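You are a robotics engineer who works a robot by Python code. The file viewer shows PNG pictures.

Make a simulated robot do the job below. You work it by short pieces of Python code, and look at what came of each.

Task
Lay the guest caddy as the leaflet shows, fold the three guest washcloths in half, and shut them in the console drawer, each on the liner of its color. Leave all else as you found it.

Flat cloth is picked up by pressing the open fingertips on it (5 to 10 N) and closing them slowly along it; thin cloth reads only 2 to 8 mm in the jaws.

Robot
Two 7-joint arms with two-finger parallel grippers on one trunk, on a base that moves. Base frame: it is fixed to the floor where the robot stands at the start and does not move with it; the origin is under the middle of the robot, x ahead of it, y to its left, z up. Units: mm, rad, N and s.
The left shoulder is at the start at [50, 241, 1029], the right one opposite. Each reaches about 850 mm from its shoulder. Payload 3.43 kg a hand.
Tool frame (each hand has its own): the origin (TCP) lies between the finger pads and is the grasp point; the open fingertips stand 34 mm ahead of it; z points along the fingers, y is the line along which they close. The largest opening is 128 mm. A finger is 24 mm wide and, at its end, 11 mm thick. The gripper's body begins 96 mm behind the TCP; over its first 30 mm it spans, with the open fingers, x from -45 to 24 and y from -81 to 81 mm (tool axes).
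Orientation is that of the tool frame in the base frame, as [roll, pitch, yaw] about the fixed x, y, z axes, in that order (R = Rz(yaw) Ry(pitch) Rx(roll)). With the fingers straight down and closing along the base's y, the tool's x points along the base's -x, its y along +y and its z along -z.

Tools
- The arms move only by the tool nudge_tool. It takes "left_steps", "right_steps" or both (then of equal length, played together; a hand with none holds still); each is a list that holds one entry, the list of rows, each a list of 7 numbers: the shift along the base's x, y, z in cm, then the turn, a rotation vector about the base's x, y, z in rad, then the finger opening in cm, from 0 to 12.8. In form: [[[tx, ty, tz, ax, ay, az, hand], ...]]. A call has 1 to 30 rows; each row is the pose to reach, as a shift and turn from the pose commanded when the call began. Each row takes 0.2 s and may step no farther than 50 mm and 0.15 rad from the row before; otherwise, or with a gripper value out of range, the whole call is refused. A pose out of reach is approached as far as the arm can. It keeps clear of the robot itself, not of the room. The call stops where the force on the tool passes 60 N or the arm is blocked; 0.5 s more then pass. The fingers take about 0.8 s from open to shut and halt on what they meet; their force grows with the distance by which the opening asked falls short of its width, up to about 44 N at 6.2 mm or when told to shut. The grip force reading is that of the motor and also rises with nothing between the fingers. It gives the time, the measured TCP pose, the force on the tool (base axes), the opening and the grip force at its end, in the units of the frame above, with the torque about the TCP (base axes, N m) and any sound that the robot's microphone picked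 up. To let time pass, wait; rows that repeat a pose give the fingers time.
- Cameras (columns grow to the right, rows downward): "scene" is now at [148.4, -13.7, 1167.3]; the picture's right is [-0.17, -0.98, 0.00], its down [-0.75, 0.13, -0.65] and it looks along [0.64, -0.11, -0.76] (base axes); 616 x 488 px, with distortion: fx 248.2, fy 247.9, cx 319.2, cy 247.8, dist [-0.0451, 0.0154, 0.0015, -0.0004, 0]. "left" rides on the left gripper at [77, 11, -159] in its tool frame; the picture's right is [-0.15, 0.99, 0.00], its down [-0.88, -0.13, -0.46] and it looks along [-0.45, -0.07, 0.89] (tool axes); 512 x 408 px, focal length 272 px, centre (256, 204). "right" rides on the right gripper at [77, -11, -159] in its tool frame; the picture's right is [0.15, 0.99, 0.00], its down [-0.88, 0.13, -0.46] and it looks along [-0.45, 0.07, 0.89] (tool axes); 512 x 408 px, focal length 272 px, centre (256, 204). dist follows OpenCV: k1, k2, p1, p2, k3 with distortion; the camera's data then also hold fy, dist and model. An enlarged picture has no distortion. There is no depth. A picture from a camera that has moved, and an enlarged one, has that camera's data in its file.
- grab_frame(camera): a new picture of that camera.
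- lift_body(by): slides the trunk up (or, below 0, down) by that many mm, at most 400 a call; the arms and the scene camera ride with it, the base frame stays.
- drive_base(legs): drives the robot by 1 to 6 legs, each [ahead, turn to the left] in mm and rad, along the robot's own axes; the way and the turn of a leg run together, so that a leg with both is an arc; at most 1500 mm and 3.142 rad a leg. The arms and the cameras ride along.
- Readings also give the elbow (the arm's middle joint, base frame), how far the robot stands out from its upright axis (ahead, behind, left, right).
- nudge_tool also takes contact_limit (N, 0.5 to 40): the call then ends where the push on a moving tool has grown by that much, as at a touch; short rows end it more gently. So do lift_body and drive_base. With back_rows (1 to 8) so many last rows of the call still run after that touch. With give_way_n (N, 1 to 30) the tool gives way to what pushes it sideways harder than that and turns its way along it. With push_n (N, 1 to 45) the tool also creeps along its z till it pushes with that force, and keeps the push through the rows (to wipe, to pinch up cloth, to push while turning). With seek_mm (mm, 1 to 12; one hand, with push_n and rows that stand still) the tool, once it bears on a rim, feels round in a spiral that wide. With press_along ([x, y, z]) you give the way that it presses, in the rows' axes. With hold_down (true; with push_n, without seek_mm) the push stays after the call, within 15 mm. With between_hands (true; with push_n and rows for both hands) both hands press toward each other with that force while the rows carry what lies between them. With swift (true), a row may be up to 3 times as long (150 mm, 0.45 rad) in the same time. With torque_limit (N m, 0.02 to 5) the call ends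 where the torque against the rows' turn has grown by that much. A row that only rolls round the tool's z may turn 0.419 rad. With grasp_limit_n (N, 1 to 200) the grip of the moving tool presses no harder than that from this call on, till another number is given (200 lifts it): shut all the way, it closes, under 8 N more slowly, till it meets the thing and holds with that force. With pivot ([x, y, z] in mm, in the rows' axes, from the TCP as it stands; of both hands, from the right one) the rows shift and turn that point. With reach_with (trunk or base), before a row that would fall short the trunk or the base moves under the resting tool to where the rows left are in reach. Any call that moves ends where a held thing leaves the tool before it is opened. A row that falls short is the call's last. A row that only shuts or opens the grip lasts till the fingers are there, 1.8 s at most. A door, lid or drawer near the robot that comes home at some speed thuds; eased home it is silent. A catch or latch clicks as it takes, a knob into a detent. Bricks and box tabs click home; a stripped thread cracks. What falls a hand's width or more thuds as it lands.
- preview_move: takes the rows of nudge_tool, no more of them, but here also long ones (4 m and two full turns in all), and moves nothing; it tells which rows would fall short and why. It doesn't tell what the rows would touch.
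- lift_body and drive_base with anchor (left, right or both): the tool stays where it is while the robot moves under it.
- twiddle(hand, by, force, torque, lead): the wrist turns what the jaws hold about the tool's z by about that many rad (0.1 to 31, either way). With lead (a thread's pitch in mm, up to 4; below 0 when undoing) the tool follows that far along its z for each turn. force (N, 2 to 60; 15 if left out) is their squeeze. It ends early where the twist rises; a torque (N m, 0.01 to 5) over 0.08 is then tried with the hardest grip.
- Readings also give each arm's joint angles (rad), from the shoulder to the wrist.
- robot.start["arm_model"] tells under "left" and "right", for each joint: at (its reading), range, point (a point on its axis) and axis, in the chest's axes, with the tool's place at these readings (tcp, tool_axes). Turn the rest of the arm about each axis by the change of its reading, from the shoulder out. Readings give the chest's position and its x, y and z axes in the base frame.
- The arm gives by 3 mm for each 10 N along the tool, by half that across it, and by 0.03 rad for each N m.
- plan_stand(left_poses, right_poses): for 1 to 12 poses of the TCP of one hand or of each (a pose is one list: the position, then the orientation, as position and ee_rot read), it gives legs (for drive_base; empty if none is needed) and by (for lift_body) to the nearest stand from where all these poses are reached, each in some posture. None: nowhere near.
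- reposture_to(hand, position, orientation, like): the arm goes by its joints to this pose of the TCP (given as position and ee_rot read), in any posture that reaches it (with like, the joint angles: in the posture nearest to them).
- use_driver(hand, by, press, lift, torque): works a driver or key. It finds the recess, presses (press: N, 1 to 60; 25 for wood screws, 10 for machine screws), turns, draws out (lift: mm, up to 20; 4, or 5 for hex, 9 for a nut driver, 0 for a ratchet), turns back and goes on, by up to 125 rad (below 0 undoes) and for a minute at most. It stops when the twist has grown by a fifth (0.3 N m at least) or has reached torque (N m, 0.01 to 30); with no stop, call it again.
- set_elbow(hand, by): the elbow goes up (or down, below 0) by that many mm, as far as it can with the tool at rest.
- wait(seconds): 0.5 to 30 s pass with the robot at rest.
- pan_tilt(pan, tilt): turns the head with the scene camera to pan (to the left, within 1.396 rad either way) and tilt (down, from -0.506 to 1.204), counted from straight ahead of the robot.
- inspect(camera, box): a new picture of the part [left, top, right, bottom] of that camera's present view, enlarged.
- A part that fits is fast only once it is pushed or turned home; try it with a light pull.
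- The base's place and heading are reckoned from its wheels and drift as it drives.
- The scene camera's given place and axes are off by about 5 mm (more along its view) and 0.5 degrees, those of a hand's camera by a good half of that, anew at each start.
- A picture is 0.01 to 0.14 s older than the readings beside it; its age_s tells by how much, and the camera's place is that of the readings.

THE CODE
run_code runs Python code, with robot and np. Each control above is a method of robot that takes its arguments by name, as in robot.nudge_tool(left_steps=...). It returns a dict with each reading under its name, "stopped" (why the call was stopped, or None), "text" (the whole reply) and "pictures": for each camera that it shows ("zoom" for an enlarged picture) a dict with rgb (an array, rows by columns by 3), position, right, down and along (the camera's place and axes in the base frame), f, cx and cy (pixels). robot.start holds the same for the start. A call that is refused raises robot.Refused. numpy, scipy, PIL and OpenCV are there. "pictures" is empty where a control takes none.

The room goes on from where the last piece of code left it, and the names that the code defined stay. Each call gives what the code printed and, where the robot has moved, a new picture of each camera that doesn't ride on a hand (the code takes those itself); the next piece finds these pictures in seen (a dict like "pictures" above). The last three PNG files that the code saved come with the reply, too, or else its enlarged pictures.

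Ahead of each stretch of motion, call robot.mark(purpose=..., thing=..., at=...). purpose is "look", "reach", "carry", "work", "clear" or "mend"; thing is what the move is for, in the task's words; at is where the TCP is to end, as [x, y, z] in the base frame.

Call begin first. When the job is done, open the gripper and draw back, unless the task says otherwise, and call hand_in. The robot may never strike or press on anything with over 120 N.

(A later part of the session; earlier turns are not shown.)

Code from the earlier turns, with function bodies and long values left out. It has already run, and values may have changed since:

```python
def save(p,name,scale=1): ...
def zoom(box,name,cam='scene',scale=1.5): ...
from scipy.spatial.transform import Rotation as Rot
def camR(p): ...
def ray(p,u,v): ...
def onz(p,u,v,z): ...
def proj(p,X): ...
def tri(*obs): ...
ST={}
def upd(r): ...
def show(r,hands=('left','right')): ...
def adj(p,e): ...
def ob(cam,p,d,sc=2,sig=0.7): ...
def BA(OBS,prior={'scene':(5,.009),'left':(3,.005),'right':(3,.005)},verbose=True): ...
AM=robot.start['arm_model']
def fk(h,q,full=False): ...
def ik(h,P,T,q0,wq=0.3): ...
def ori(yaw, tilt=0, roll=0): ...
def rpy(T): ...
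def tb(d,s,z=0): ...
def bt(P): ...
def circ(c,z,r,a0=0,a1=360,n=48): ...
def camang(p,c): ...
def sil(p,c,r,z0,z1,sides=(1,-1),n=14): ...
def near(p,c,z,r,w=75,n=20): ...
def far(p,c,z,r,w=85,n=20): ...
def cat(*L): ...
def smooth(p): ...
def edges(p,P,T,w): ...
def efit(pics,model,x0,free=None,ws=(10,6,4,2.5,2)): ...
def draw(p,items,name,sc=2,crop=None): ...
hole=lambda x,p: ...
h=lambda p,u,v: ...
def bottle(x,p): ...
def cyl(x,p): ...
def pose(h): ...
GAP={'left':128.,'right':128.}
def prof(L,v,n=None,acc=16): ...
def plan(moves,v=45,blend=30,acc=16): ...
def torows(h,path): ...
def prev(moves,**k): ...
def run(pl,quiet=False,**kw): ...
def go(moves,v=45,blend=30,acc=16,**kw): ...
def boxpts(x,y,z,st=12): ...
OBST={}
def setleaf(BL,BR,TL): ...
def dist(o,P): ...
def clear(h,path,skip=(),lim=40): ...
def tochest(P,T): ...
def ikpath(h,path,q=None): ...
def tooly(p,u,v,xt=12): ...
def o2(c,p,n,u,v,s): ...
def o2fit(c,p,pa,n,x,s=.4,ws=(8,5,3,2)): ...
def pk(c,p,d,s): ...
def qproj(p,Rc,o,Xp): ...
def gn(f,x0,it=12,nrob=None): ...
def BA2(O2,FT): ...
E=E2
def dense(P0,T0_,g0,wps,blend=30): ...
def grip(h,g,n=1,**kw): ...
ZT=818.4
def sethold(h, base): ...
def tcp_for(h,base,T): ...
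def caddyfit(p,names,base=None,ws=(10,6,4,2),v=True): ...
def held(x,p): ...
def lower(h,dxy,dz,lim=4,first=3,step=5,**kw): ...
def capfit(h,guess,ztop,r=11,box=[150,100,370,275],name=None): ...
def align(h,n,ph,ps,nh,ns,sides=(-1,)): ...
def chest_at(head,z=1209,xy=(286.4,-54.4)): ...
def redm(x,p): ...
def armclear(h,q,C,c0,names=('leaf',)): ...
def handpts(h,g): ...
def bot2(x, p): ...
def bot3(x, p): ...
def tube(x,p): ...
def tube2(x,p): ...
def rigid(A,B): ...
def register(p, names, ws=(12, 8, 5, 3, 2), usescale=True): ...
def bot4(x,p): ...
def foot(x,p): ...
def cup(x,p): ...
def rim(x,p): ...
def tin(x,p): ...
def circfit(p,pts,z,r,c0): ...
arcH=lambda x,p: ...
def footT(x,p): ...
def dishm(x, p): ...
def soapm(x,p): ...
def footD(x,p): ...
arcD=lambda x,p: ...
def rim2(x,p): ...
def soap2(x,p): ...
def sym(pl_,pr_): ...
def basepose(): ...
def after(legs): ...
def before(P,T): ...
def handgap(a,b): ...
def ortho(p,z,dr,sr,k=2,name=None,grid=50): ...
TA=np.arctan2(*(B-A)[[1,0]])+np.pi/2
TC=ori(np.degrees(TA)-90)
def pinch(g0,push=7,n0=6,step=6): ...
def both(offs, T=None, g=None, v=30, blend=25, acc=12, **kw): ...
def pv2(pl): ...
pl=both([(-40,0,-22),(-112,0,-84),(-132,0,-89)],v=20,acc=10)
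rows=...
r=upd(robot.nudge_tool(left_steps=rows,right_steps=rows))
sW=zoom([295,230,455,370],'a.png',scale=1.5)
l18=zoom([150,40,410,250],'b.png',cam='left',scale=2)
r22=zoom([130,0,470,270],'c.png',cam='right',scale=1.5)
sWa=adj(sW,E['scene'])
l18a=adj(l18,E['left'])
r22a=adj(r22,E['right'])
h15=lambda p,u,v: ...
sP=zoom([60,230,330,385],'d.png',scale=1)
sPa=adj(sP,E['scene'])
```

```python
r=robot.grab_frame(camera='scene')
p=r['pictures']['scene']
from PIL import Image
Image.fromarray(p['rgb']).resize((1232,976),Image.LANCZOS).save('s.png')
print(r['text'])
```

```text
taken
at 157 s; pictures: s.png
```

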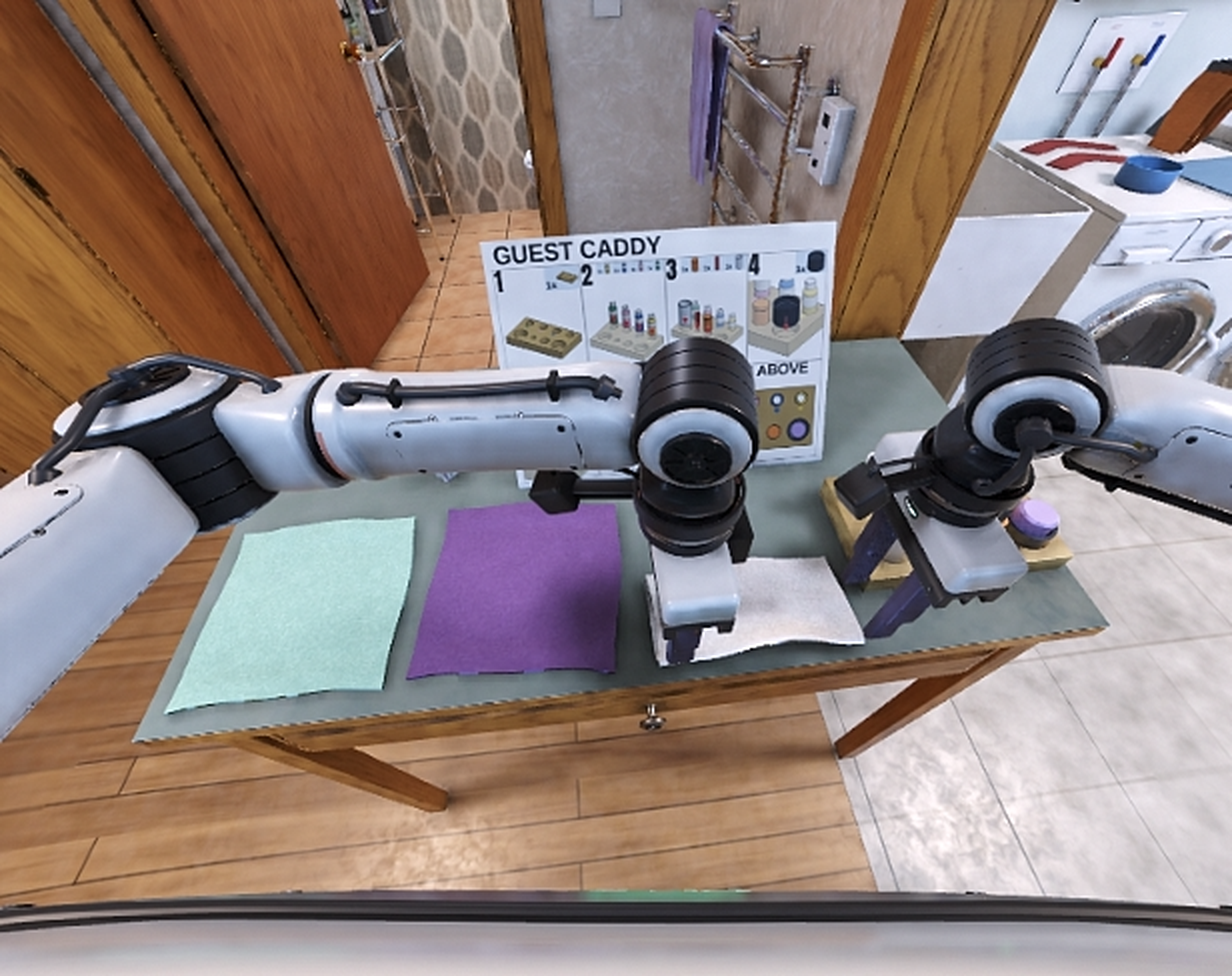

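```python
pz=robot.inspect(camera='scene',box=[60,220,340,400])['pictures']['zoom']
pa=adj(pz,E['scene'])
im=ortho(pa,ZT+3,(-40,290),(-10,560),k=2,name='o.png')
print(pz['rgb'].shape)
print([bt(pose(k)[0]) for k in('left','right')])
```

```text
(488, 616, 3)
[array([ 27.8, 541.1]), array([ 29.9, 730.5])]
at 157 s; pictures: o.png
```

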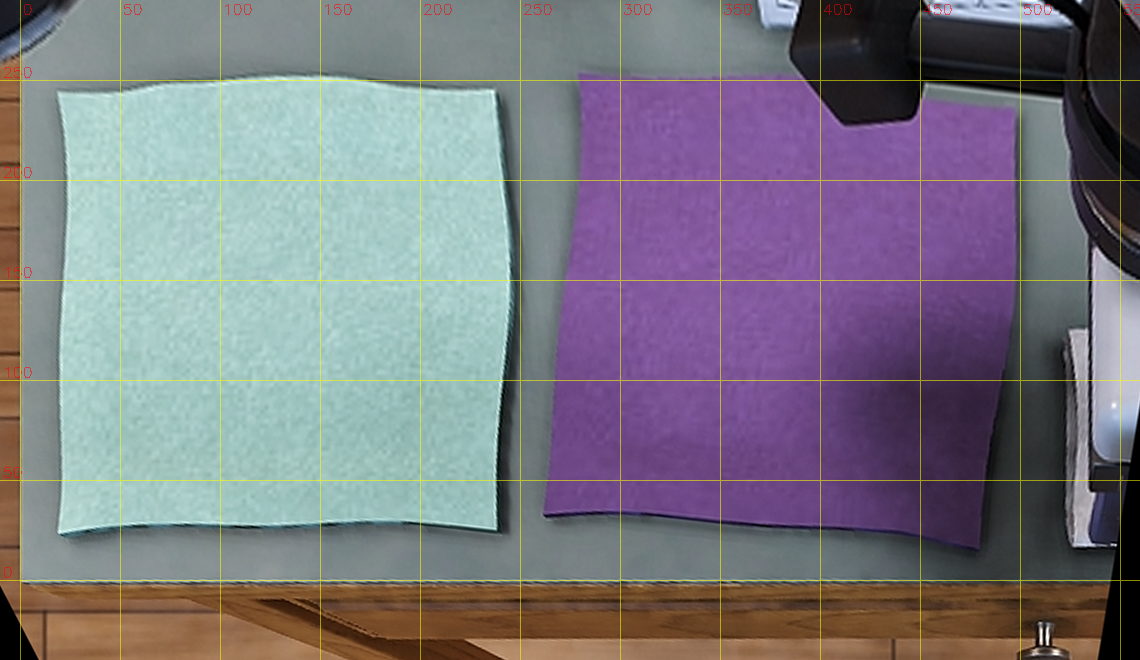

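```python
TP=ori(np.degrees(TA)-90-4.4)
pl=plan({'left':[(tb(135,300,915),TP,48),(tb(142,284.5,895),TP,48),(tb(142,284.5,864),TP,48)],
         'right':[(tb(121,490,915),TP,48),(tb(127.5,474.5,895),TP,48),(tb(127.5,474.5,864),TP,48)]},v=40,blend=30,acc=14)
print(len(pl['left'])); print(pv2(pl))
print(list(OBST))
for k in pl: print(k,clear(k,pl[k]))
for a,b in zip(pl['left'],pl['right']): print(bt(a[0]),round(a[0][2]),bt(b[0]),round(b[0][2]),round(np.linalg.norm(a[0]-b[0])))
```

```text
10
every row is in reach
['leaf', 'yellow', 'green', 'pink', 'strutA', 'strutB', 'frame', 'blue', 'box', 'red', 'orange', 'tumbler', 'dish', 'soap']
left {}
right {}
[ 33.4 528.4] 925 [ 34.7 717.8] 924 189
[ 44.7 503.1] 924 [ 44.3 692.4] 923 189
[ 60.8 466.9] 923 [ 58.1 656.1] 921 189
[ 76.9 430.6] 921 [ 71.8 619.8] 920 189
[ 93.  394.4] 919 [ 85.6 583.6] 919 189
[109.1 358.2] 918 [ 99.3 547.3] 917 189
[125.2 322. ] 916 [113. 511.] 916 189
[139.1 290.9] 903 [125.  480.4] 902 190
[142.  284.5] 878 [127.5 474.5] 878 191
[142.  284.5] 864 [127.5 474.5] 864 191
at 157 s; pictures: scene
```

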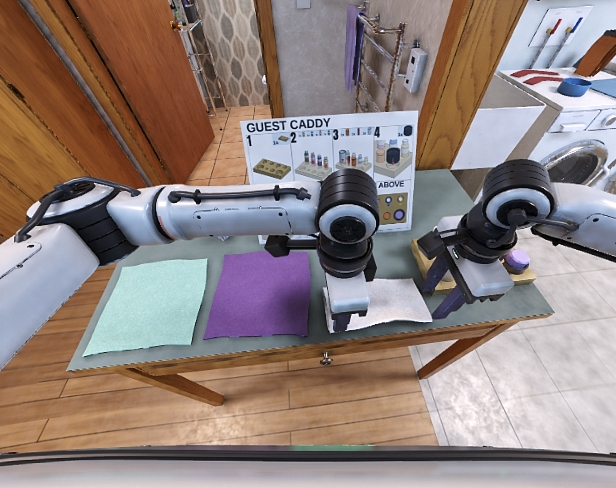

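```python
robot.mark(purpose='reach',thing='purple washcloth',at=tb(142,284.5,858).round().tolist())
r=run(pl)
pl_=robot.grab_frame(camera='left')['pictures']['left']; pr_=robot.grab_frame(camera='right')['pictures']['right']
Image.fromarray(np.hstack([pl_['rgb'],pr_['rgb']])).resize((1536,612),Image.LANCZOS).save('h.png')
```

```text
t 159.5 stopped: None
  left [669.8, 133.1, 862.0] [-3.14, -0.008, 1.39] F [0.6, 0.2, 0.4] gap 48.3 gf 0.0
  right [633.1, -55.9, 863.4] [3.141, 0.006, 1.393] F [0.4, 0.0, 0.2] gap 47.5 gf 0.0
   off [ 2.1  1.8 -2. ] [0.47 0.01 0.02] q [1.222, 0.895, -1.48, 1.868, 1.306, -1.466, -0.555]
   off [-0.4  0.2 -0.6] [-0.34  0.03  0.19] q [1.208, 0.056, -1.449, 1.396, -1.948, 1.607, -0.302]
at 160 s; pictures: scene, h.png
```

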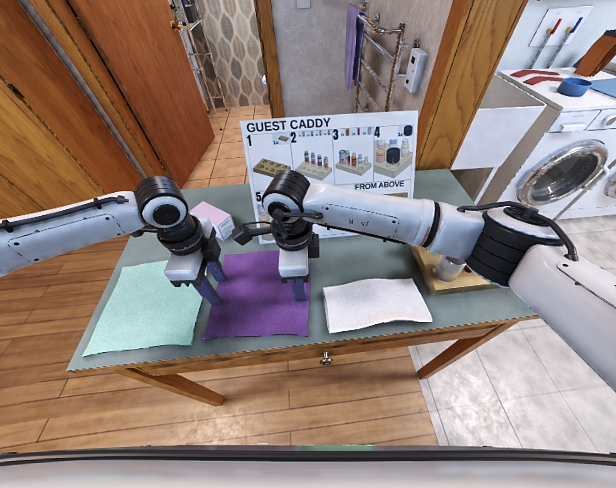

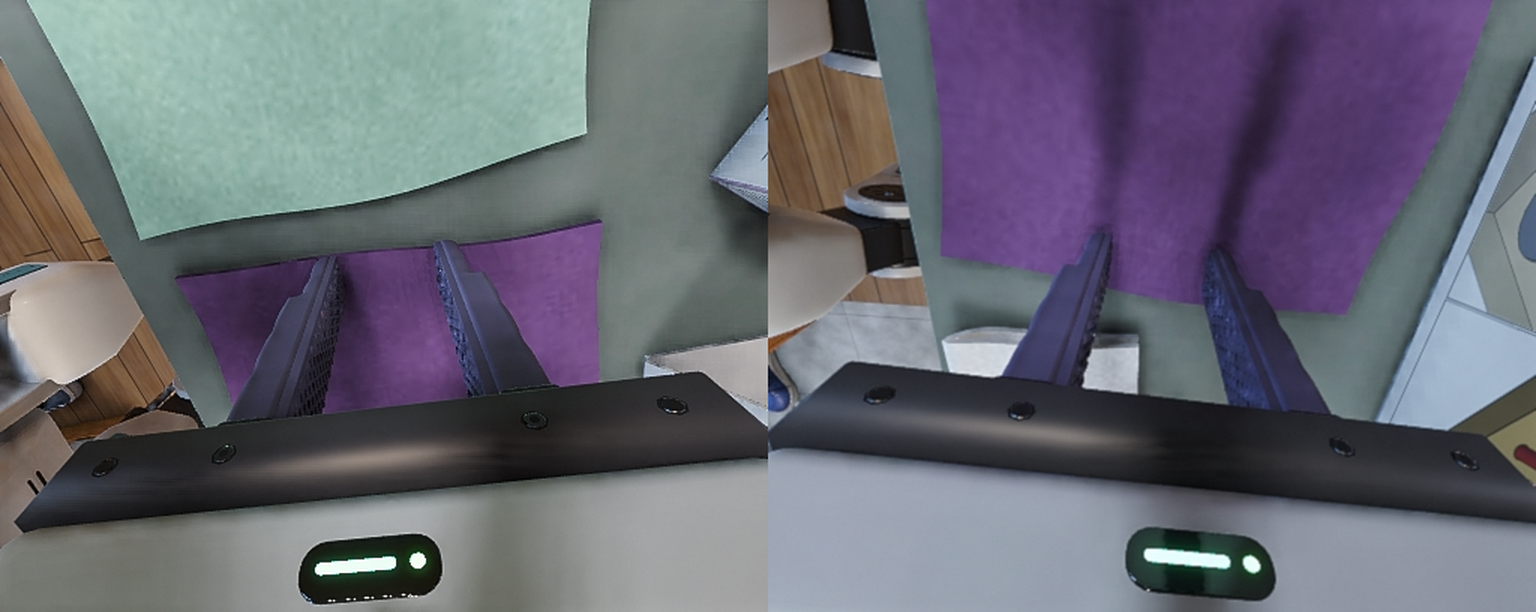

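```python
for nm,p,pts in(('left',pl_,[(177,277),(603,220),(385,250)]),('right',pr_,[(942-768,256),(1345-768,314),(1150-768,294)])):
    pa=adj(p,E[nm])
    W=[onz(pa,(u+.5)/1.5-.5,(v+.5)/1.5-.5,ZT+3) for u,v in pts]
    print(nm,[bt(w) for w in W],'mid',bt((W[0]+W[1])/2),'tcp',bt(pose(nm)[0]))
```

```text
left [array([ 31.3, 264.9]), array([251.1, 283.8]), array([142.3, 274.9])] mid [141.2 274.3] tcp [143.9 282.5]
right [array([ 17.2, 481. ]), array([236.5, 498.8]), array([127. , 494.7])] mid [126.9 489.9] tcp [127.1 474.3]
at 160 s; pictures: none, as the robot has not moved
```

```python
def dv(d,s,z): return tb(d,s,z)-tb(0,0,0)
def pinch2(g0,offL=(0,0,0),offR=(0,0,0),push=7,n0=6,step=6):
    gs=[g0]*n0+list(np.arange(g0-step,0,-step))+[0,0]
    R={k:[[[*(dv(*o)/10).round(4).tolist(),0,0,0,float(g)/10] for g in gs]] for k,o in(('left',offL),('right',offR))}
    r=upd(robot.nudge_tool(left_steps=R['left'],right_steps=R['right'],push_n=push,grasp_limit_n=200)); GAP['left']=GAP['right']=0; show(r); print([l for l in r['text'].split('\n') if l.split(':')[0] not in r]); return r
robot.mark(purpose='work',thing='purple washcloth',at=tb(141,286,857).round().tolist())
r=pinch2(48,offL=(-2,3,0),offR=(0,2,0))
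def hp(name='h.png'):
    a=robot.grab_frame(camera='left')['pictures']['left']; b=robot.grab_frame(camera='right')['pictures']['right']
    Image.fromarray(np.hstack([a['rgb'],b['rgb']])).resize((1536,612),Image.LANCZOS).save(name); return a,b
pl_,pr_=hp()
print([bt(pose(k)[0]) for k in('left','right')])
```

```text
t 164.8 stopped: stopped in row 13 (left hand): the held thing left the tool; the commanded pose is now the measured one
  left [667.5, 128.4, 859.0] [-3.14, 0.001, 1.392] F [0.5, -0.3, 1.3] gap 5.9 gf 8.4
  right [632.9, -57.3, 858.1] [3.141, 0.0, 1.394] F [0.6, -0.4, 1.0] gap 5.0 gf 14.0
[]
[array([142.1, 287.4]), array([127. , 475.7])]
at 165 s; pictures: scene, h.png
```

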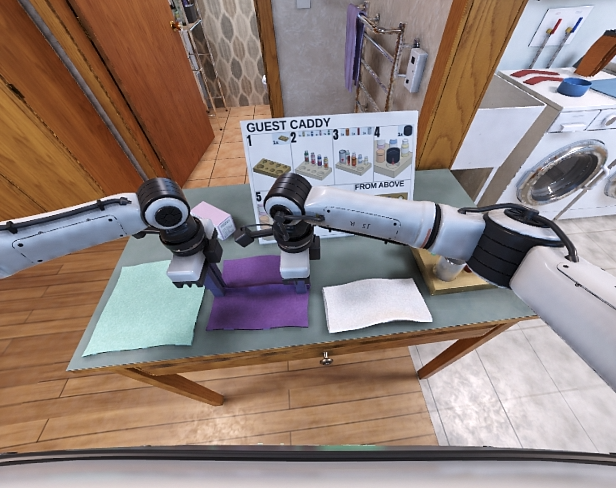

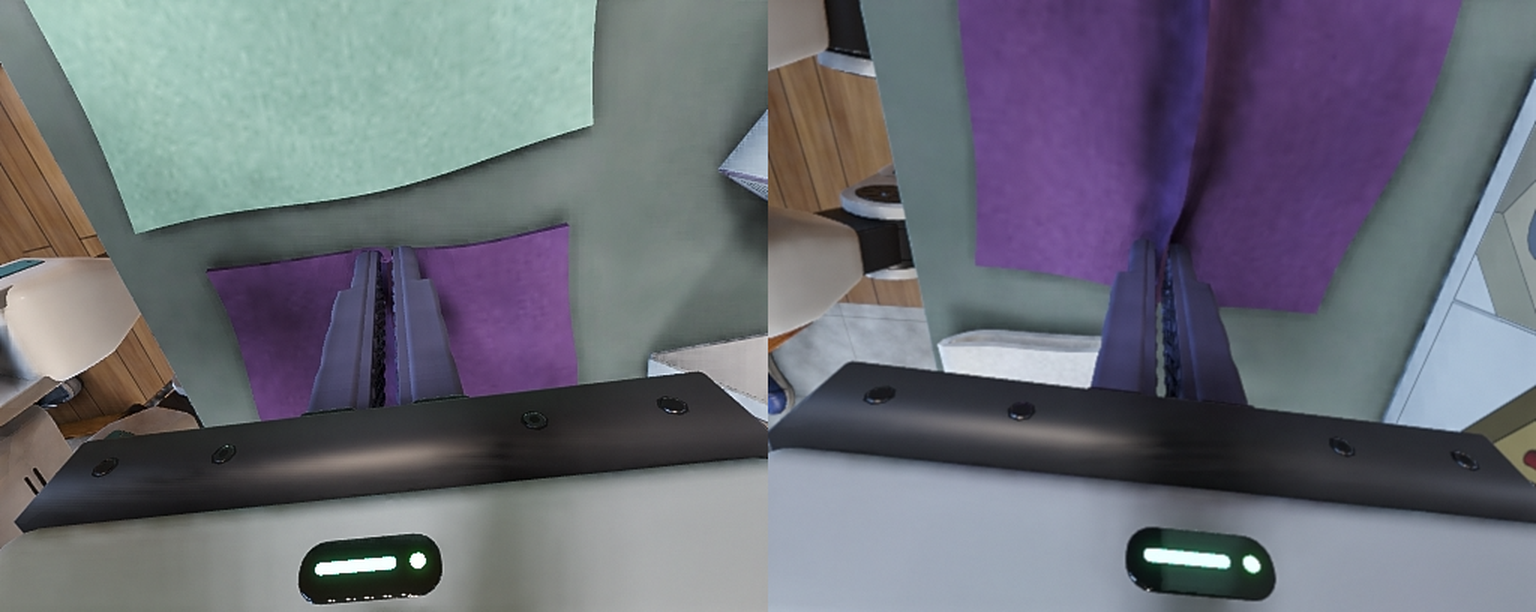

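```python
a=robot.inspect(camera='left',box=[200,125,320,220])['pictures']['zoom']; b=robot.inspect(camera='right',box=[200,110,320,205])['pictures']['zoom']
Image.fromarray(np.hstack([a['rgb'],b['rgb']])).resize((1536,612),Image.LANCZOS).save('h.png')
zoom([185,240,335,345],'z.png')
```

```text
at 165 s; pictures: h.png, z.png
```

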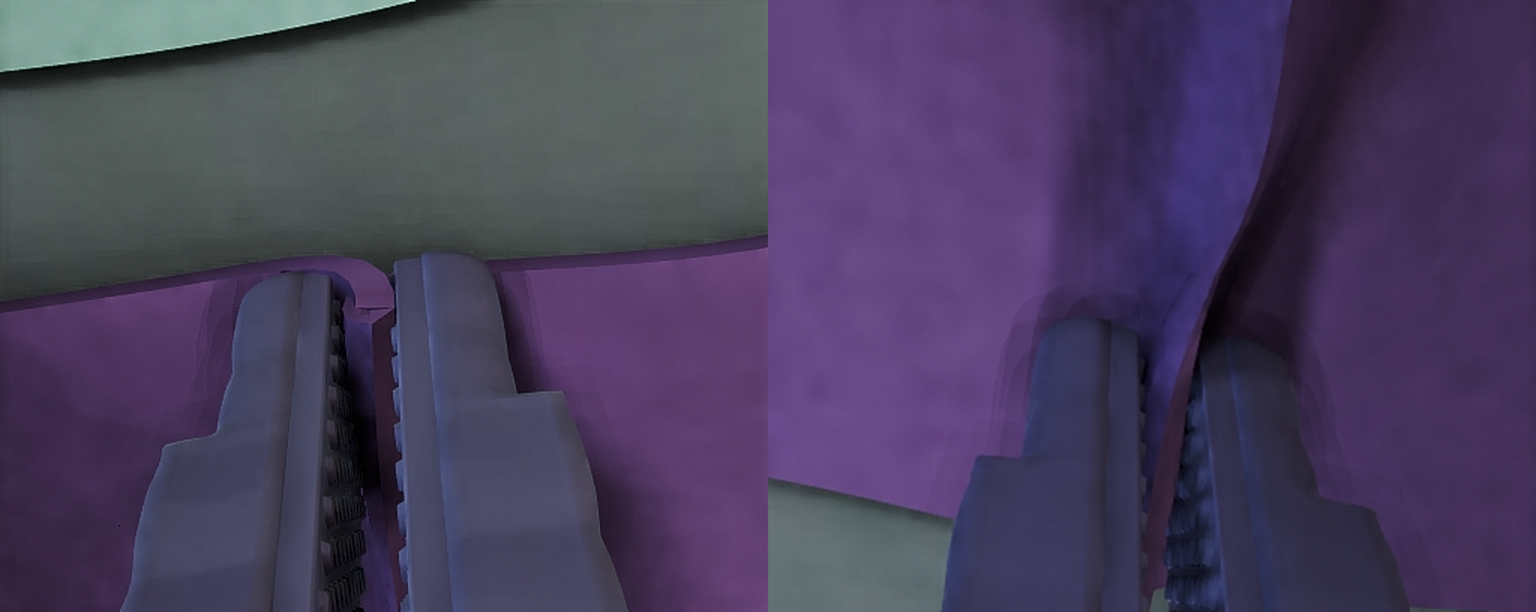

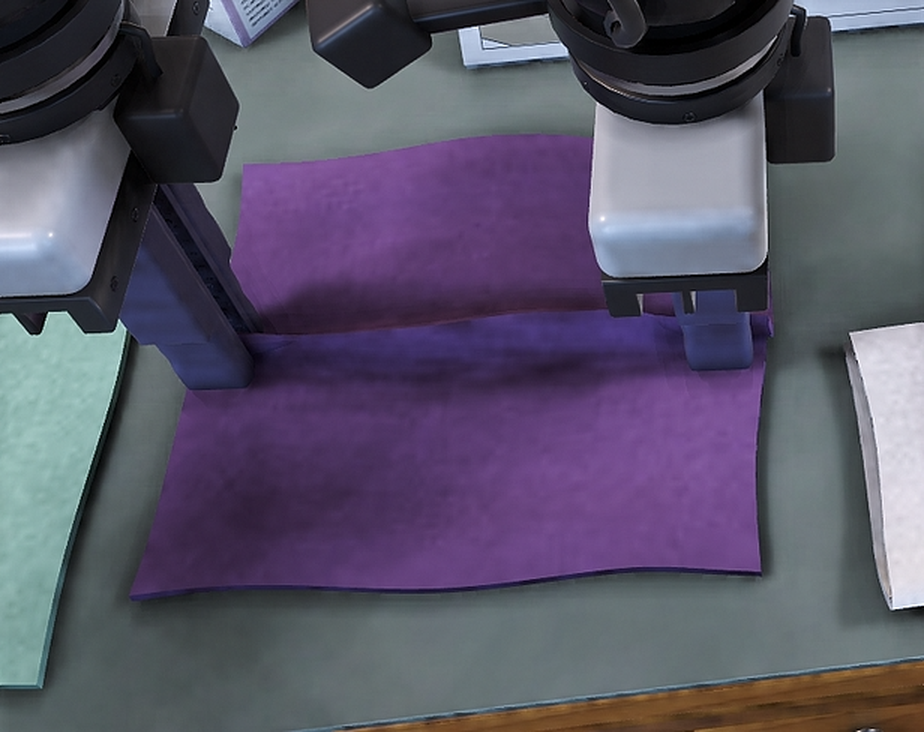

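```python
rows=[[[0,0,0,0,0,0,0]]]
r=upd(robot.nudge_tool(left_steps=rows,right_steps=rows)); show(r)
if min(r['left_finger_gap'],r['right_finger_gap'])>2.0 and not r['stopped']:
    pl=plan({'left':[(tb(134,288,955),TC,0)],'right':[(tb(134,477.5,955),TC,0)]},v=20,acc=10)
    robot.mark(purpose='work',thing='purple washcloth',at=tb(134,288,955).round().tolist())
    r=run(pl)
    pl_,pr_=hp()
```

```text
t 165.7 stopped: None
  left [667.3, 128.4, 858.9] [-3.14, 0.001, 1.392] F [-0.4, 0.1, 2.1] gap 4.4 gf 43.9
  right [633.2, -57.3, 857.9] [3.139, 0.0, 1.394] F [-1.4, 0.6, 1.5] gap 4.4 gf 44.4
t 167.2 stopped: None
  left [659.8, 129.6, 954.2] [-3.141, 0.004, 1.464] F [-0.4, -1.9, -0.6] gap 4.4 gf 44.0
  right [640.1, -60.3, 954.9] [3.139, -0.003, 1.462] F [0.3, 0.9, -0.4] gap 4.4 gf 44.2
   off [ 0.4  0.9 -0.8] [-0.22  0.06 -0.14] q [1.349, 0.925, -1.354, 1.963, 1.464, -1.655, -0.438]
   off [ 0.4 -0.5 -0.1] [ 0.16 -0.17 -0.26] q [1.358, 0.065, -1.351, 1.445, -1.81, 1.742, -0.347]
at 168 s; pictures: scene, h.png
```

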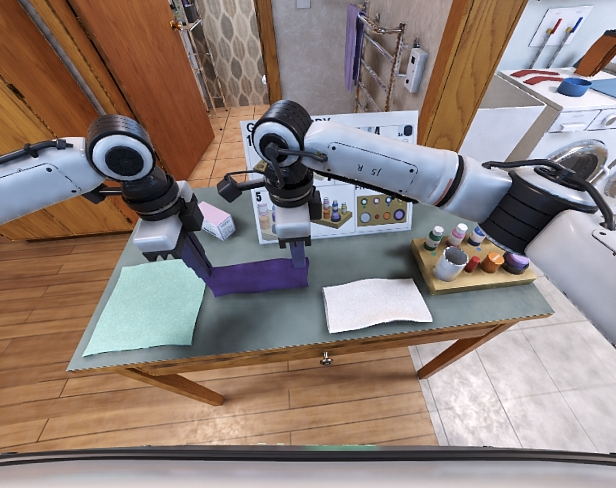

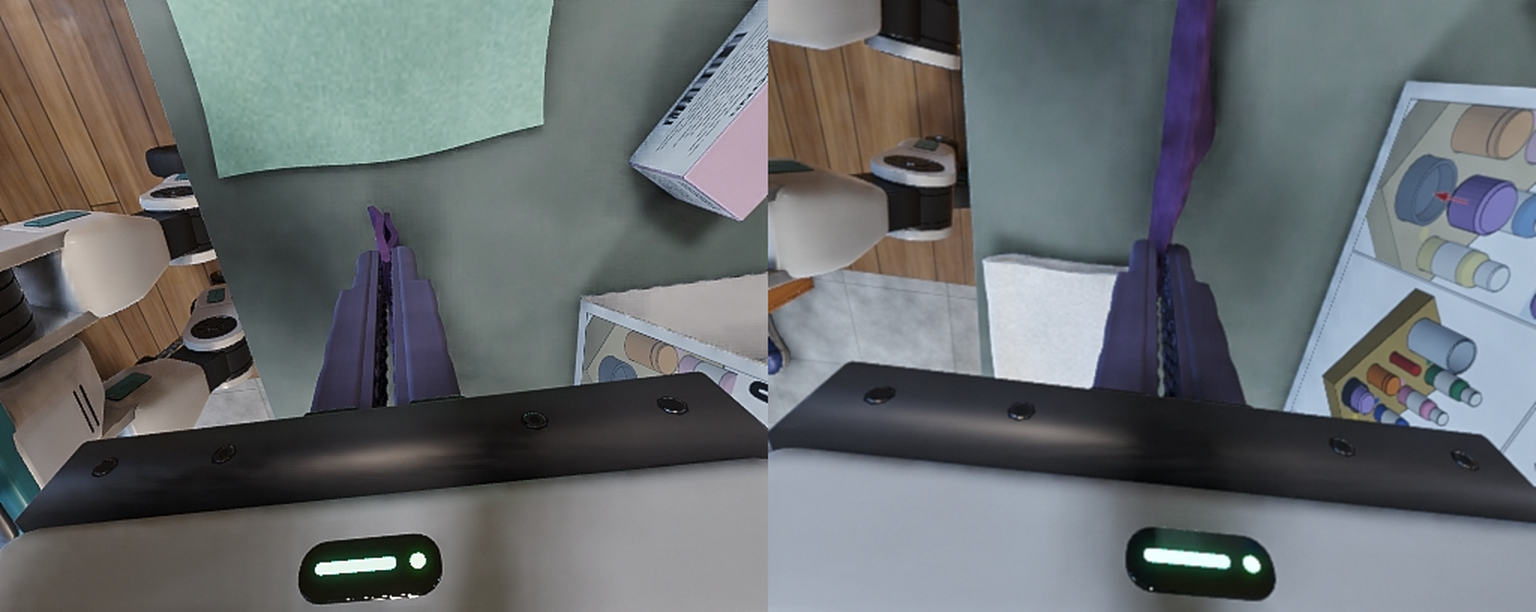

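```python
robot.mark(purpose='work',thing='purple washcloth',at=tb(-2,288,865).round().tolist())
pl=both([(-40,0,-22),(-112,0,-84),(-136,0,-90)],v=20,acc=10)
print(pv2(pl))
r=run(pl)
pl_,pr_=hp()
print([bt(pose(k)[0]) for k in('left','right')])
```

```text
every row is in reach
t 170.7 stopped: None
  left [526.1, 143.7, 864.9] [3.131, 0.004, 1.467] F [2.8, -1.0, 3.4] gap 4.5 gf 43.6
  right [506.8, -45.6, 865.1] [3.132, -0.004, 1.469] F [2.0, -0.3, 2.7] gap 4.4 gf 43.6
   off [ 1.6 -0.1  0.7] [-0.07 -0.64  0.17] q [1.108, 1.068, -1.524, 2.4, 1.147, -1.489, -0.112]
   off [2.  0.5 0.2] [ 0.01 -0.4   0.4 ] q [1.131, 0.164, -1.522, 1.908, -2.0, 1.682, 0.019]
[array([ -0.1, 286.9]), array([  0.4, 477.2])]
at 171 s; pictures: scene, h.png
```

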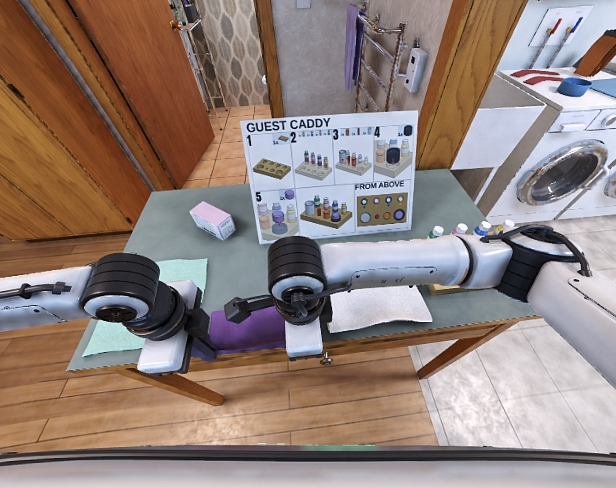

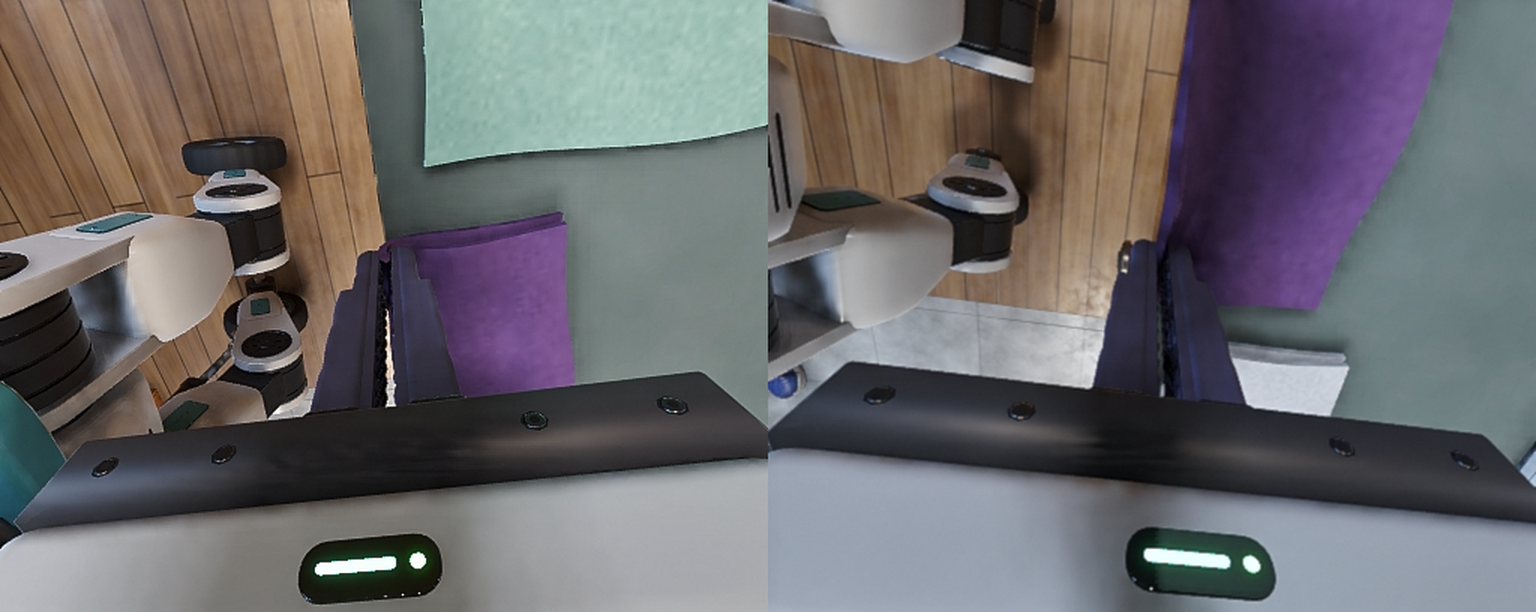

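```python
REL=[[0,0,.2,0,0,0,1.4],[0,0,.4,0,0,0,2.4],[0,0,.6,0,0,0,3.4],[0,0,1.5,0,0,0,4.8],[0,0,3.5,0,0,0,4.8],[0,0,6,0,0,0,4.8]]
robot.mark(purpose='clear',thing='purple washcloth',at=tb(0,287,925).round().tolist())
r=upd(robot.nudge_tool(left_steps=[REL],right_steps=[REL])); GAP['left']=GAP['right']=48; show(r)
pl_,pr_=hp()
zoom([170,280,350,390],'z.png')
```

```text
t 172.5 stopped: None
  left [526.2, 143.7, 923.2] [-3.14, 0.002, 1.467] F [0.2, -0.8, -0.6] gap 48.1 gf 0.1
  right [504.9, -45.6, 924.2] [3.141, -0.003, 1.468] F [-1.1, 0.1, 0.2] gap 48.3 gf 0.1
at 173 s; pictures: scene, h.png, z.png
```

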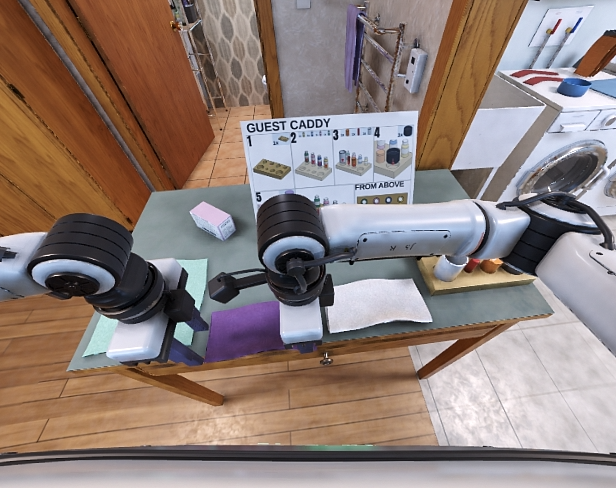

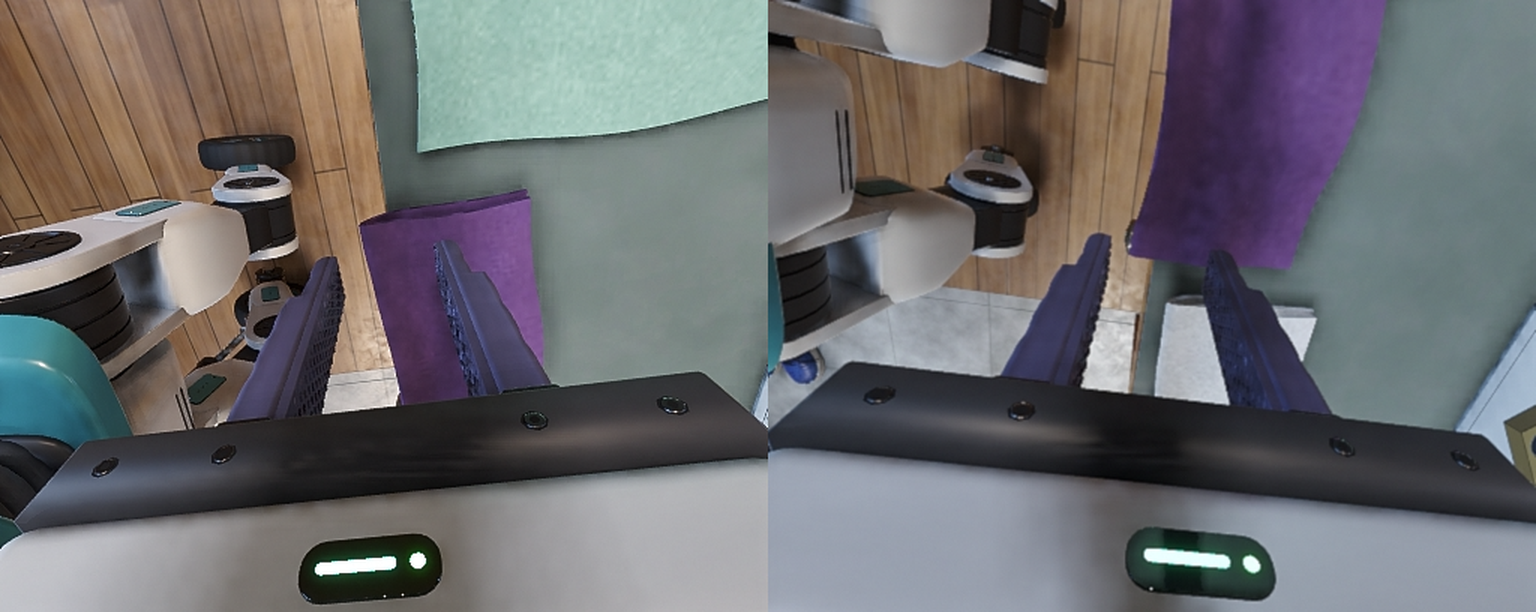

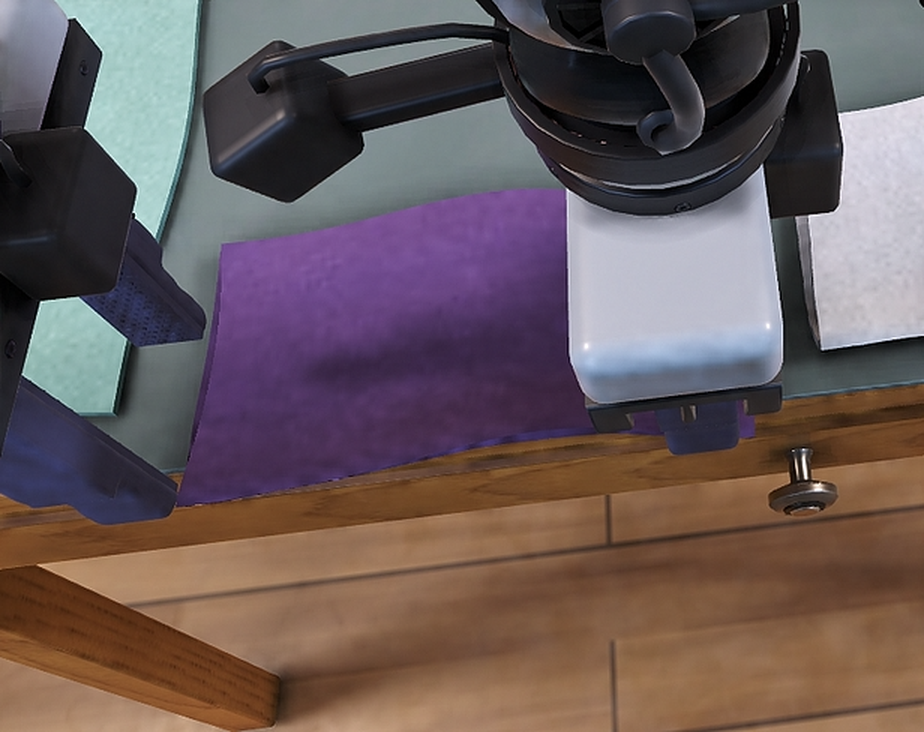

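```python
def eul(T): return Rot.from_matrix(T).as_euler('xyz').tolist()
L=[[*tb(134,37,858),*eul(TC)],[*tb(134,45,955),*eul(TC)],[*tb(-4,45,865),*eul(TC)]]
R=[[*tb(134,228,858),*eul(TC)],[*tb(134,235,955),*eul(TC)],[*tb(-4,235,865),*eul(TC)]]
print(robot.plan_stand(left_poses=L,right_poses=R)['text'])
print({k:v for k,v in ST.items() if 'chest' in k or 'robot' in k or 'stands' in k or 'elbow' in k})
```

```text
legs: [[0.0, -1.571], [-225.0, 0.0], [0.0, 1.571]]
by: 0.0
{'left_elbow': [509.3, 446.3, 1156.8], 'right_elbow': [477.1, -343.4, 1117.0], 'robot x, y, heading': [201.5, -6.6, -0.222], 'stands out': [408.0, 280.0, 566.0, 326.0], 'chest position': [199.5, -4.3, 1205.8], 'chest axes': [[0.976, -0.2176, 0.0], [0.2176, 0.976, 0.0], [0.0, 0.0, 1.0]]}
at 173 s; pictures: scene
```

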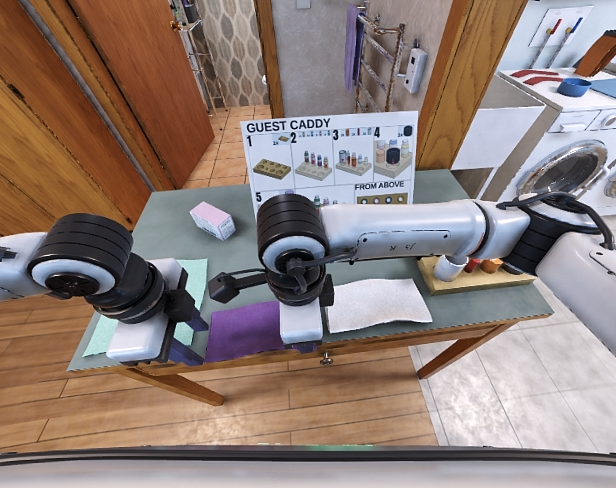

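```python
def margins(hh,q):
    lo,hi=np.array(AM[hh]['range']).T; return np.minimum(q-lo,hi-q).round(2)
for hd in (5,10,15,20,25,30):
    f=chest_at(hd,1205,(200,-5))
    print('heading',hd)
    for hh,PP in(('left',L),('right',R)):
        q=np.array(ST[hh+'_joint angles']); o=[]
        for p in PP:
            q,e=ik(hh,*f(p[:3],TC),q,wq=1.); o.append((round(e,1),q.round(2).tolist(),margins(hh,q).min()))
        print(' ',hh,o)
print(AM['left']['range'])
```

```text
heading 5
  left [(np.float64(0.0), [1.24, 0.89, -1.42, 1.41, 1.38, -1.43, -1.24], np.float64(0.58)), (np.float64(0.0), [1.4, 0.92, -1.37, 1.5, 1.46, -1.63, -1.2], np.float64(0.37)), (np.float64(0.0), [1.19, 1.3, -1.48, 1.99, 1.36, -1.36, -1.05], np.float64(0.52))]
  right [(np.float64(3.7), [1.32, -0.39, -1.57, 0.67, -1.79, 1.44, -0.3], np.float64(0.01)), (np.float64(0.0), [1.49, -0.34, -1.47, 0.8, -1.72, 1.61, -0.25], np.float64(0.06)), (np.float64(0.0), [1.28, -0.31, -1.63, 1.26, -1.84, 1.52, 0.2], np.float64(0.09))]
heading 10
  left [(np.float64(0.0), [1.27, 0.74, -1.44, 1.3, 1.38, -1.44, -1.29], np.float64(0.56)), (np.float64(0.0), [1.42, 0.76, -1.38, 1.39, 1.45, -1.64, -1.24], np.float64(0.37)), (np.float64(0.0), [1.21, 1.15, -1.48, 1.92, 1.35, -1.4, -1.07], np.float64(0.6))]
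  right [(np.float64(0.0), [1.28, -0.25, -1.48, 0.82, -1.89, 1.5, -0.22], np.float64(0.15)), (np.float64(0.0), [1.43, -0.2, -1.38, 0.97, -1.81, 1.67, -0.15], np.float64(0.2)), (np.float64(0.0), [1.21, -0.2, -1.54, 1.35, -1.94, 1.6, 0.25], np.float64(0.2))]
heading 15
  left [(np.float64(0.0), [1.29, 0.58, -1.45, 1.18, 1.37, -1.45, -1.34], np.float64(0.55)), (np.float64(0.0), [1.44, 0.61, -1.4, 1.27, 1.44, -1.63, -1.29], np.float64(0.37)), (np.float64(0.0), [1.23, 1.01, -1.48, 1.83, 1.35, -1.43, -1.1], np.float64(0.57))]
  right [(np.float64(0.0), [1.27, -0.1, -1.47, 0.99, -1.9, 1.52, -0.12], np.float64(0.3)), (np.float64(0.0), [1.42, -0.06, -1.37, 1.11, -1.8, 1.69, -0.06], np.float64(0.32)), (np.float64(0.0), [1.21, -0.1, -1.52, 1.44, -1.94, 1.61, 0.32], np.float64(0.3))]
heading 20
  left [(np.float64(0.0), [1.31, 0.42, -1.46, 1.03, 1.37, -1.45, -1.41], np.float64(0.55)), (np.float64(0.0), [1.46, 0.45, -1.41, 1.13, 1.43, -1.63, -1.35], np.float64(0.38)), (np.float64(0.0), [1.25, 0.87, -1.48, 1.75, 1.34, -1.46, -1.14], np.float64(0.55))]
  right [(np.float64(0.0), [1.26, 0.04, -1.45, 1.13, -1.9, 1.53, -0.04], np.float64(0.44)), (np.float64(0.0), [1.4, 0.08, -1.36, 1.24, -1.8, 1.7, 0.02], np.float64(0.31)), (np.float64(0.0), [1.2, 0.0, -1.5, 1.53, -1.95, 1.62, 0.39], np.float64(0.38))]
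heading 25
  left [(np.float64(0.0), [1.33, 0.24, -1.47, 0.86, 1.36, -1.45, -1.5], np.float64(0.56)), (np.float64(0.0), [1.47, 0.28, -1.42, 0.97, 1.42, -1.62, -1.43], np.float64(0.39)), (np.float64(0.0), [1.27, 0.73, -1.48, 1.65, 1.34, -1.48, -1.19], np.float64(0.53))]
  right [(np.float64(0.0), [1.24, 0.17, -1.43, 1.26, -1.9, 1.55, 0.04], np.float64(0.46)), (np.float64(0.0), [1.38, 0.21, -1.34, 1.37, -1.79, 1.71, 0.09], np.float64(0.29)), (np.float64(0.0), [1.18, 0.11, -1.48, 1.62, -1.95, 1.63, 0.46], np.float64(0.37))]
heading 30
  left [(np.float64(0.1), [1.34, 0.05, -1.46, 0.63, 1.36, -1.44, -1.62], np.float64(0.45)), (np.float64(0.0), [1.49, 0.1, -1.42, 0.78, 1.41, -1.61, -1.53], np.float64(0.4)), (np.float64(0.0), [1.28, 0.59, -1.48, 1.55, 1.33, -1.49, -1.24], np.float64(0.51))]
  right [(np.float64(0.0), [1.22, 0.31, -1.41, 1.38, -1.9, 1.55, 0.11], np.float64(0.45)), (np.float64(0.0), [1.37, 0.34, -1.33, 1.48, -1.78, 1.72, 0.16], np.float64(0.28)), (np.float64(0.0), [1.17, 0.21, -1.46, 1.71, -1.96, 1.64, 0.52], np.float64(0.36))]
[[-1.15192, 2.96706], [-0.40143, 2.56563], [-2.56563, 2.56563], [0.03491, 2.51327], [-2.86234, 2.86234], [-2.00713, 2.00713], [-3.00197, 3.00197]]
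at 173 s; pictures: none, as the robot has not moved
```

```python
p=seen['scene']
for uv in[(5,440),(5,350),(5,245),(120,238)]: print(uv,onz(p,*uv,0).round())
robot.mark(purpose='reach',thing='mint washcloth',at=tb(134,37,858).round().tolist())
r=upd(robot.drive_base(legs=[[0,0.48]])); show(r); print(ST['robot x, y, heading'],ST['stands out'],ST['chest position'])
print([bt(pose(k)[0]) for k in('left','right')])
```

```text
(5, 440) [ 646. 1289.    0.]
(5, 350) [1074. 1511.    0.]
(5, 245) [1908. 1929.    0.]
(120, 238) [1791. 1127.    0.]
t 174.4 stopped: None
  left [420.9, 276.8, 923.7] [3.141, 0.001, 1.941] F [0.0, 1.0, 0.1] gap 48.1 gf 0.1
  right [491.0, 98.0, 923.7] [3.141, -0.002, 1.943] F [0.7, 0.3, -0.5] gap 48.3 gf 0.0
[196.9, -5.3, 0.254] [408.0, 280.0, 566.0, 326.0] [199.7, -4.4, 1205.7]
[array([-118.6,  165.5]), array([-30.3, 336. ])]
at 174 s; pictures: scene
```

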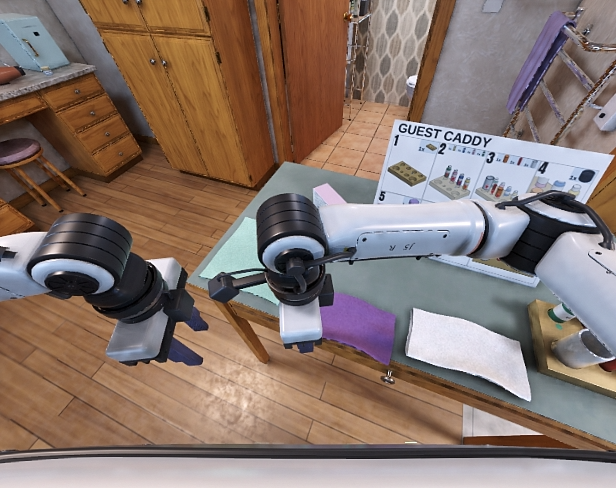

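```python
pz=robot.inspect(camera='scene',box=[170,180,430,385])['pictures']['zoom']
pa=adj(pz,E['scene'])
im=ortho(pa,ZT+3,(-40,290),(-30,560),k=2,name='o.png')
pl_,pr_=hp()
```

```text
at 174 s; pictures: o.png, h.png
```

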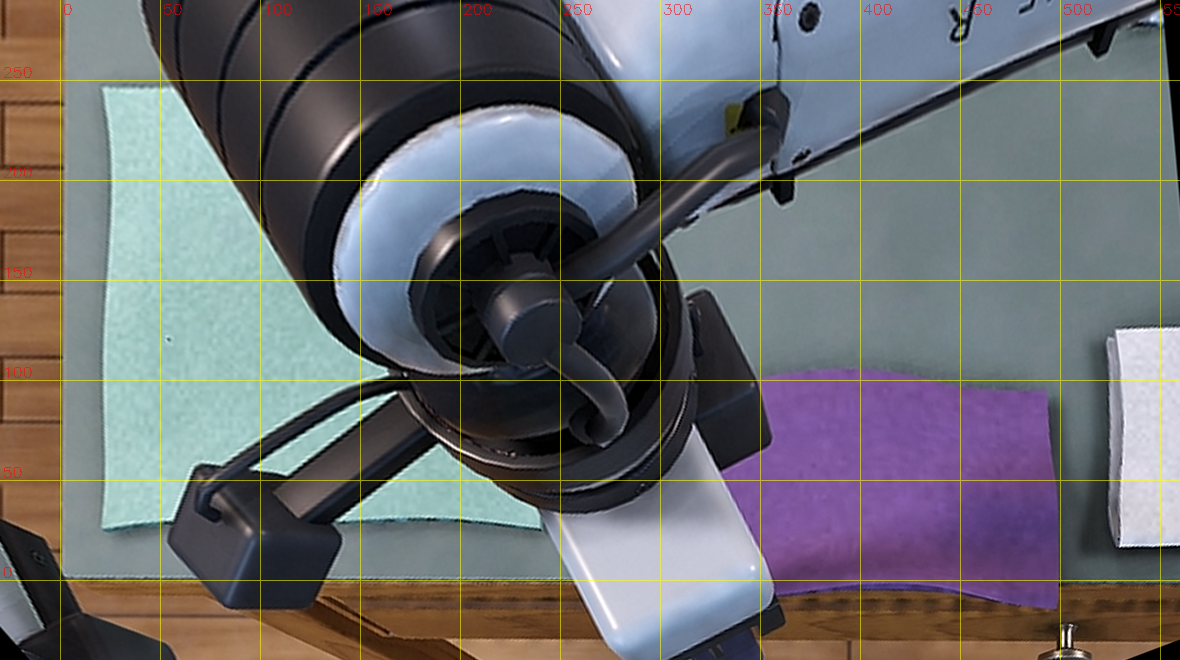

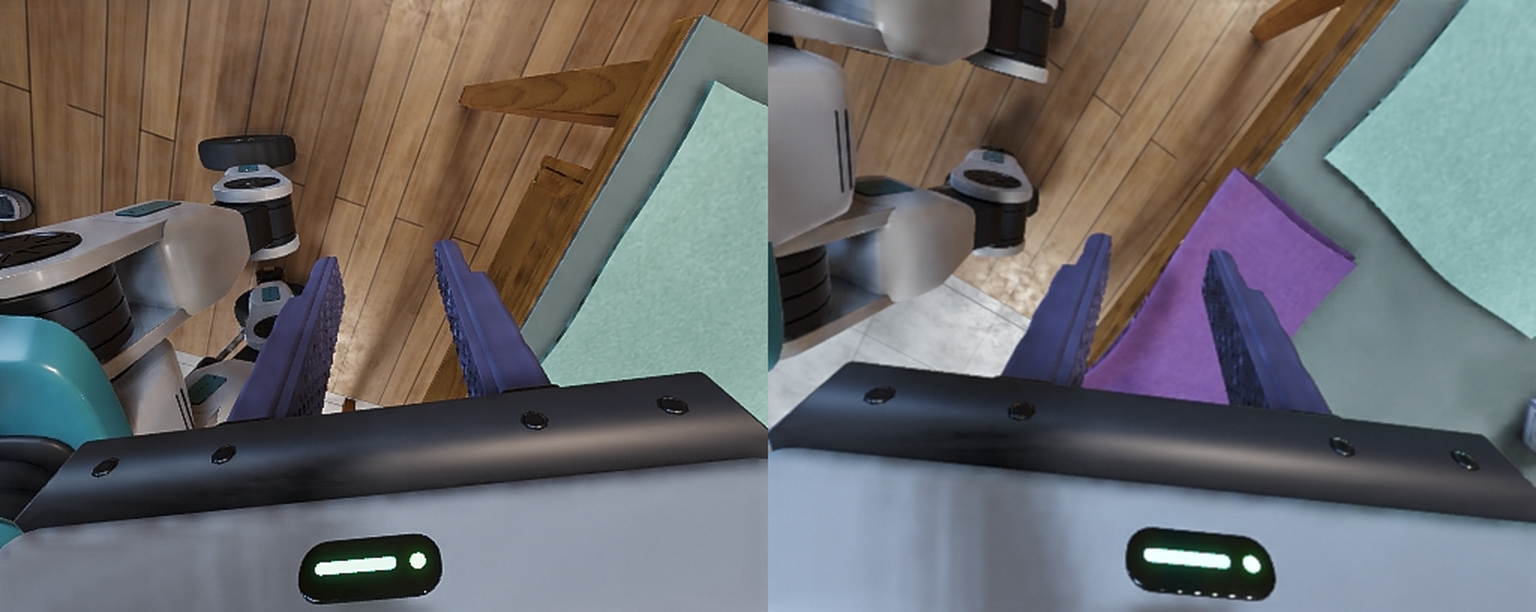

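```python
pl=plan({'left':[(tb(120,44,915),TC,48),(tb(134.5,37,895),TC,48),(tb(134.5,37,865),TC,48)],
         'right':[(tb(125,234,915),TC,48),(tb(134.5,228,895),TC,48),(tb(134.5,228,865),TC,48)]},v=40,blend=30,acc=14)
t=pv2(pl); print(len(pl['left']),t)
hg=[handgap(a,b) for a,b in zip(pl['left'],pl['right'])]; print(hg,[round(np.linalg.norm(a[0]-b[0])) for a,b in zip(pl['left'],pl['right'])])
print([clear(k,pl[k]) for k in pl])
if 'every row is in reach' in t and min(hg)>25:
    robot.mark(purpose='reach',thing='mint washcloth',at=tb(134.5,37,858).round().tolist())
    r=run(pl); pl_,pr_=hp()
```

```text
10 every row is in reach
[37, 34, 32, 30, 28, 27, 27, 34, 36, 36] [191, 189, 187, 185, 184, 183, 184, 189, 191, 191]
[{}, {}]
t 176.8 stopped: None
  left [686.6, 378.5, 863.1] [3.141, 0.001, 1.465] F [0.1, -0.8, -0.9] gap 48.1 gf 0.1
  right [665.0, 190.0, 866.3] [3.141, 0.001, 1.467] F [0.6, 0.4, -0.1] gap 48.3 gf 0.1
   off [ 0.6  0.3 -1.9] [-0.06 -0.03 -0.09] q [1.286, 0.59, -1.419, 1.178, 1.358, -1.471, -1.351]
   off [-1.1  1.7  1.3] [-0.06 -0.03  0.03] q [1.281, -0.12, -1.461, 0.974, -1.892, 1.529, -0.124]
at 177 s; pictures: scene, h.png
```

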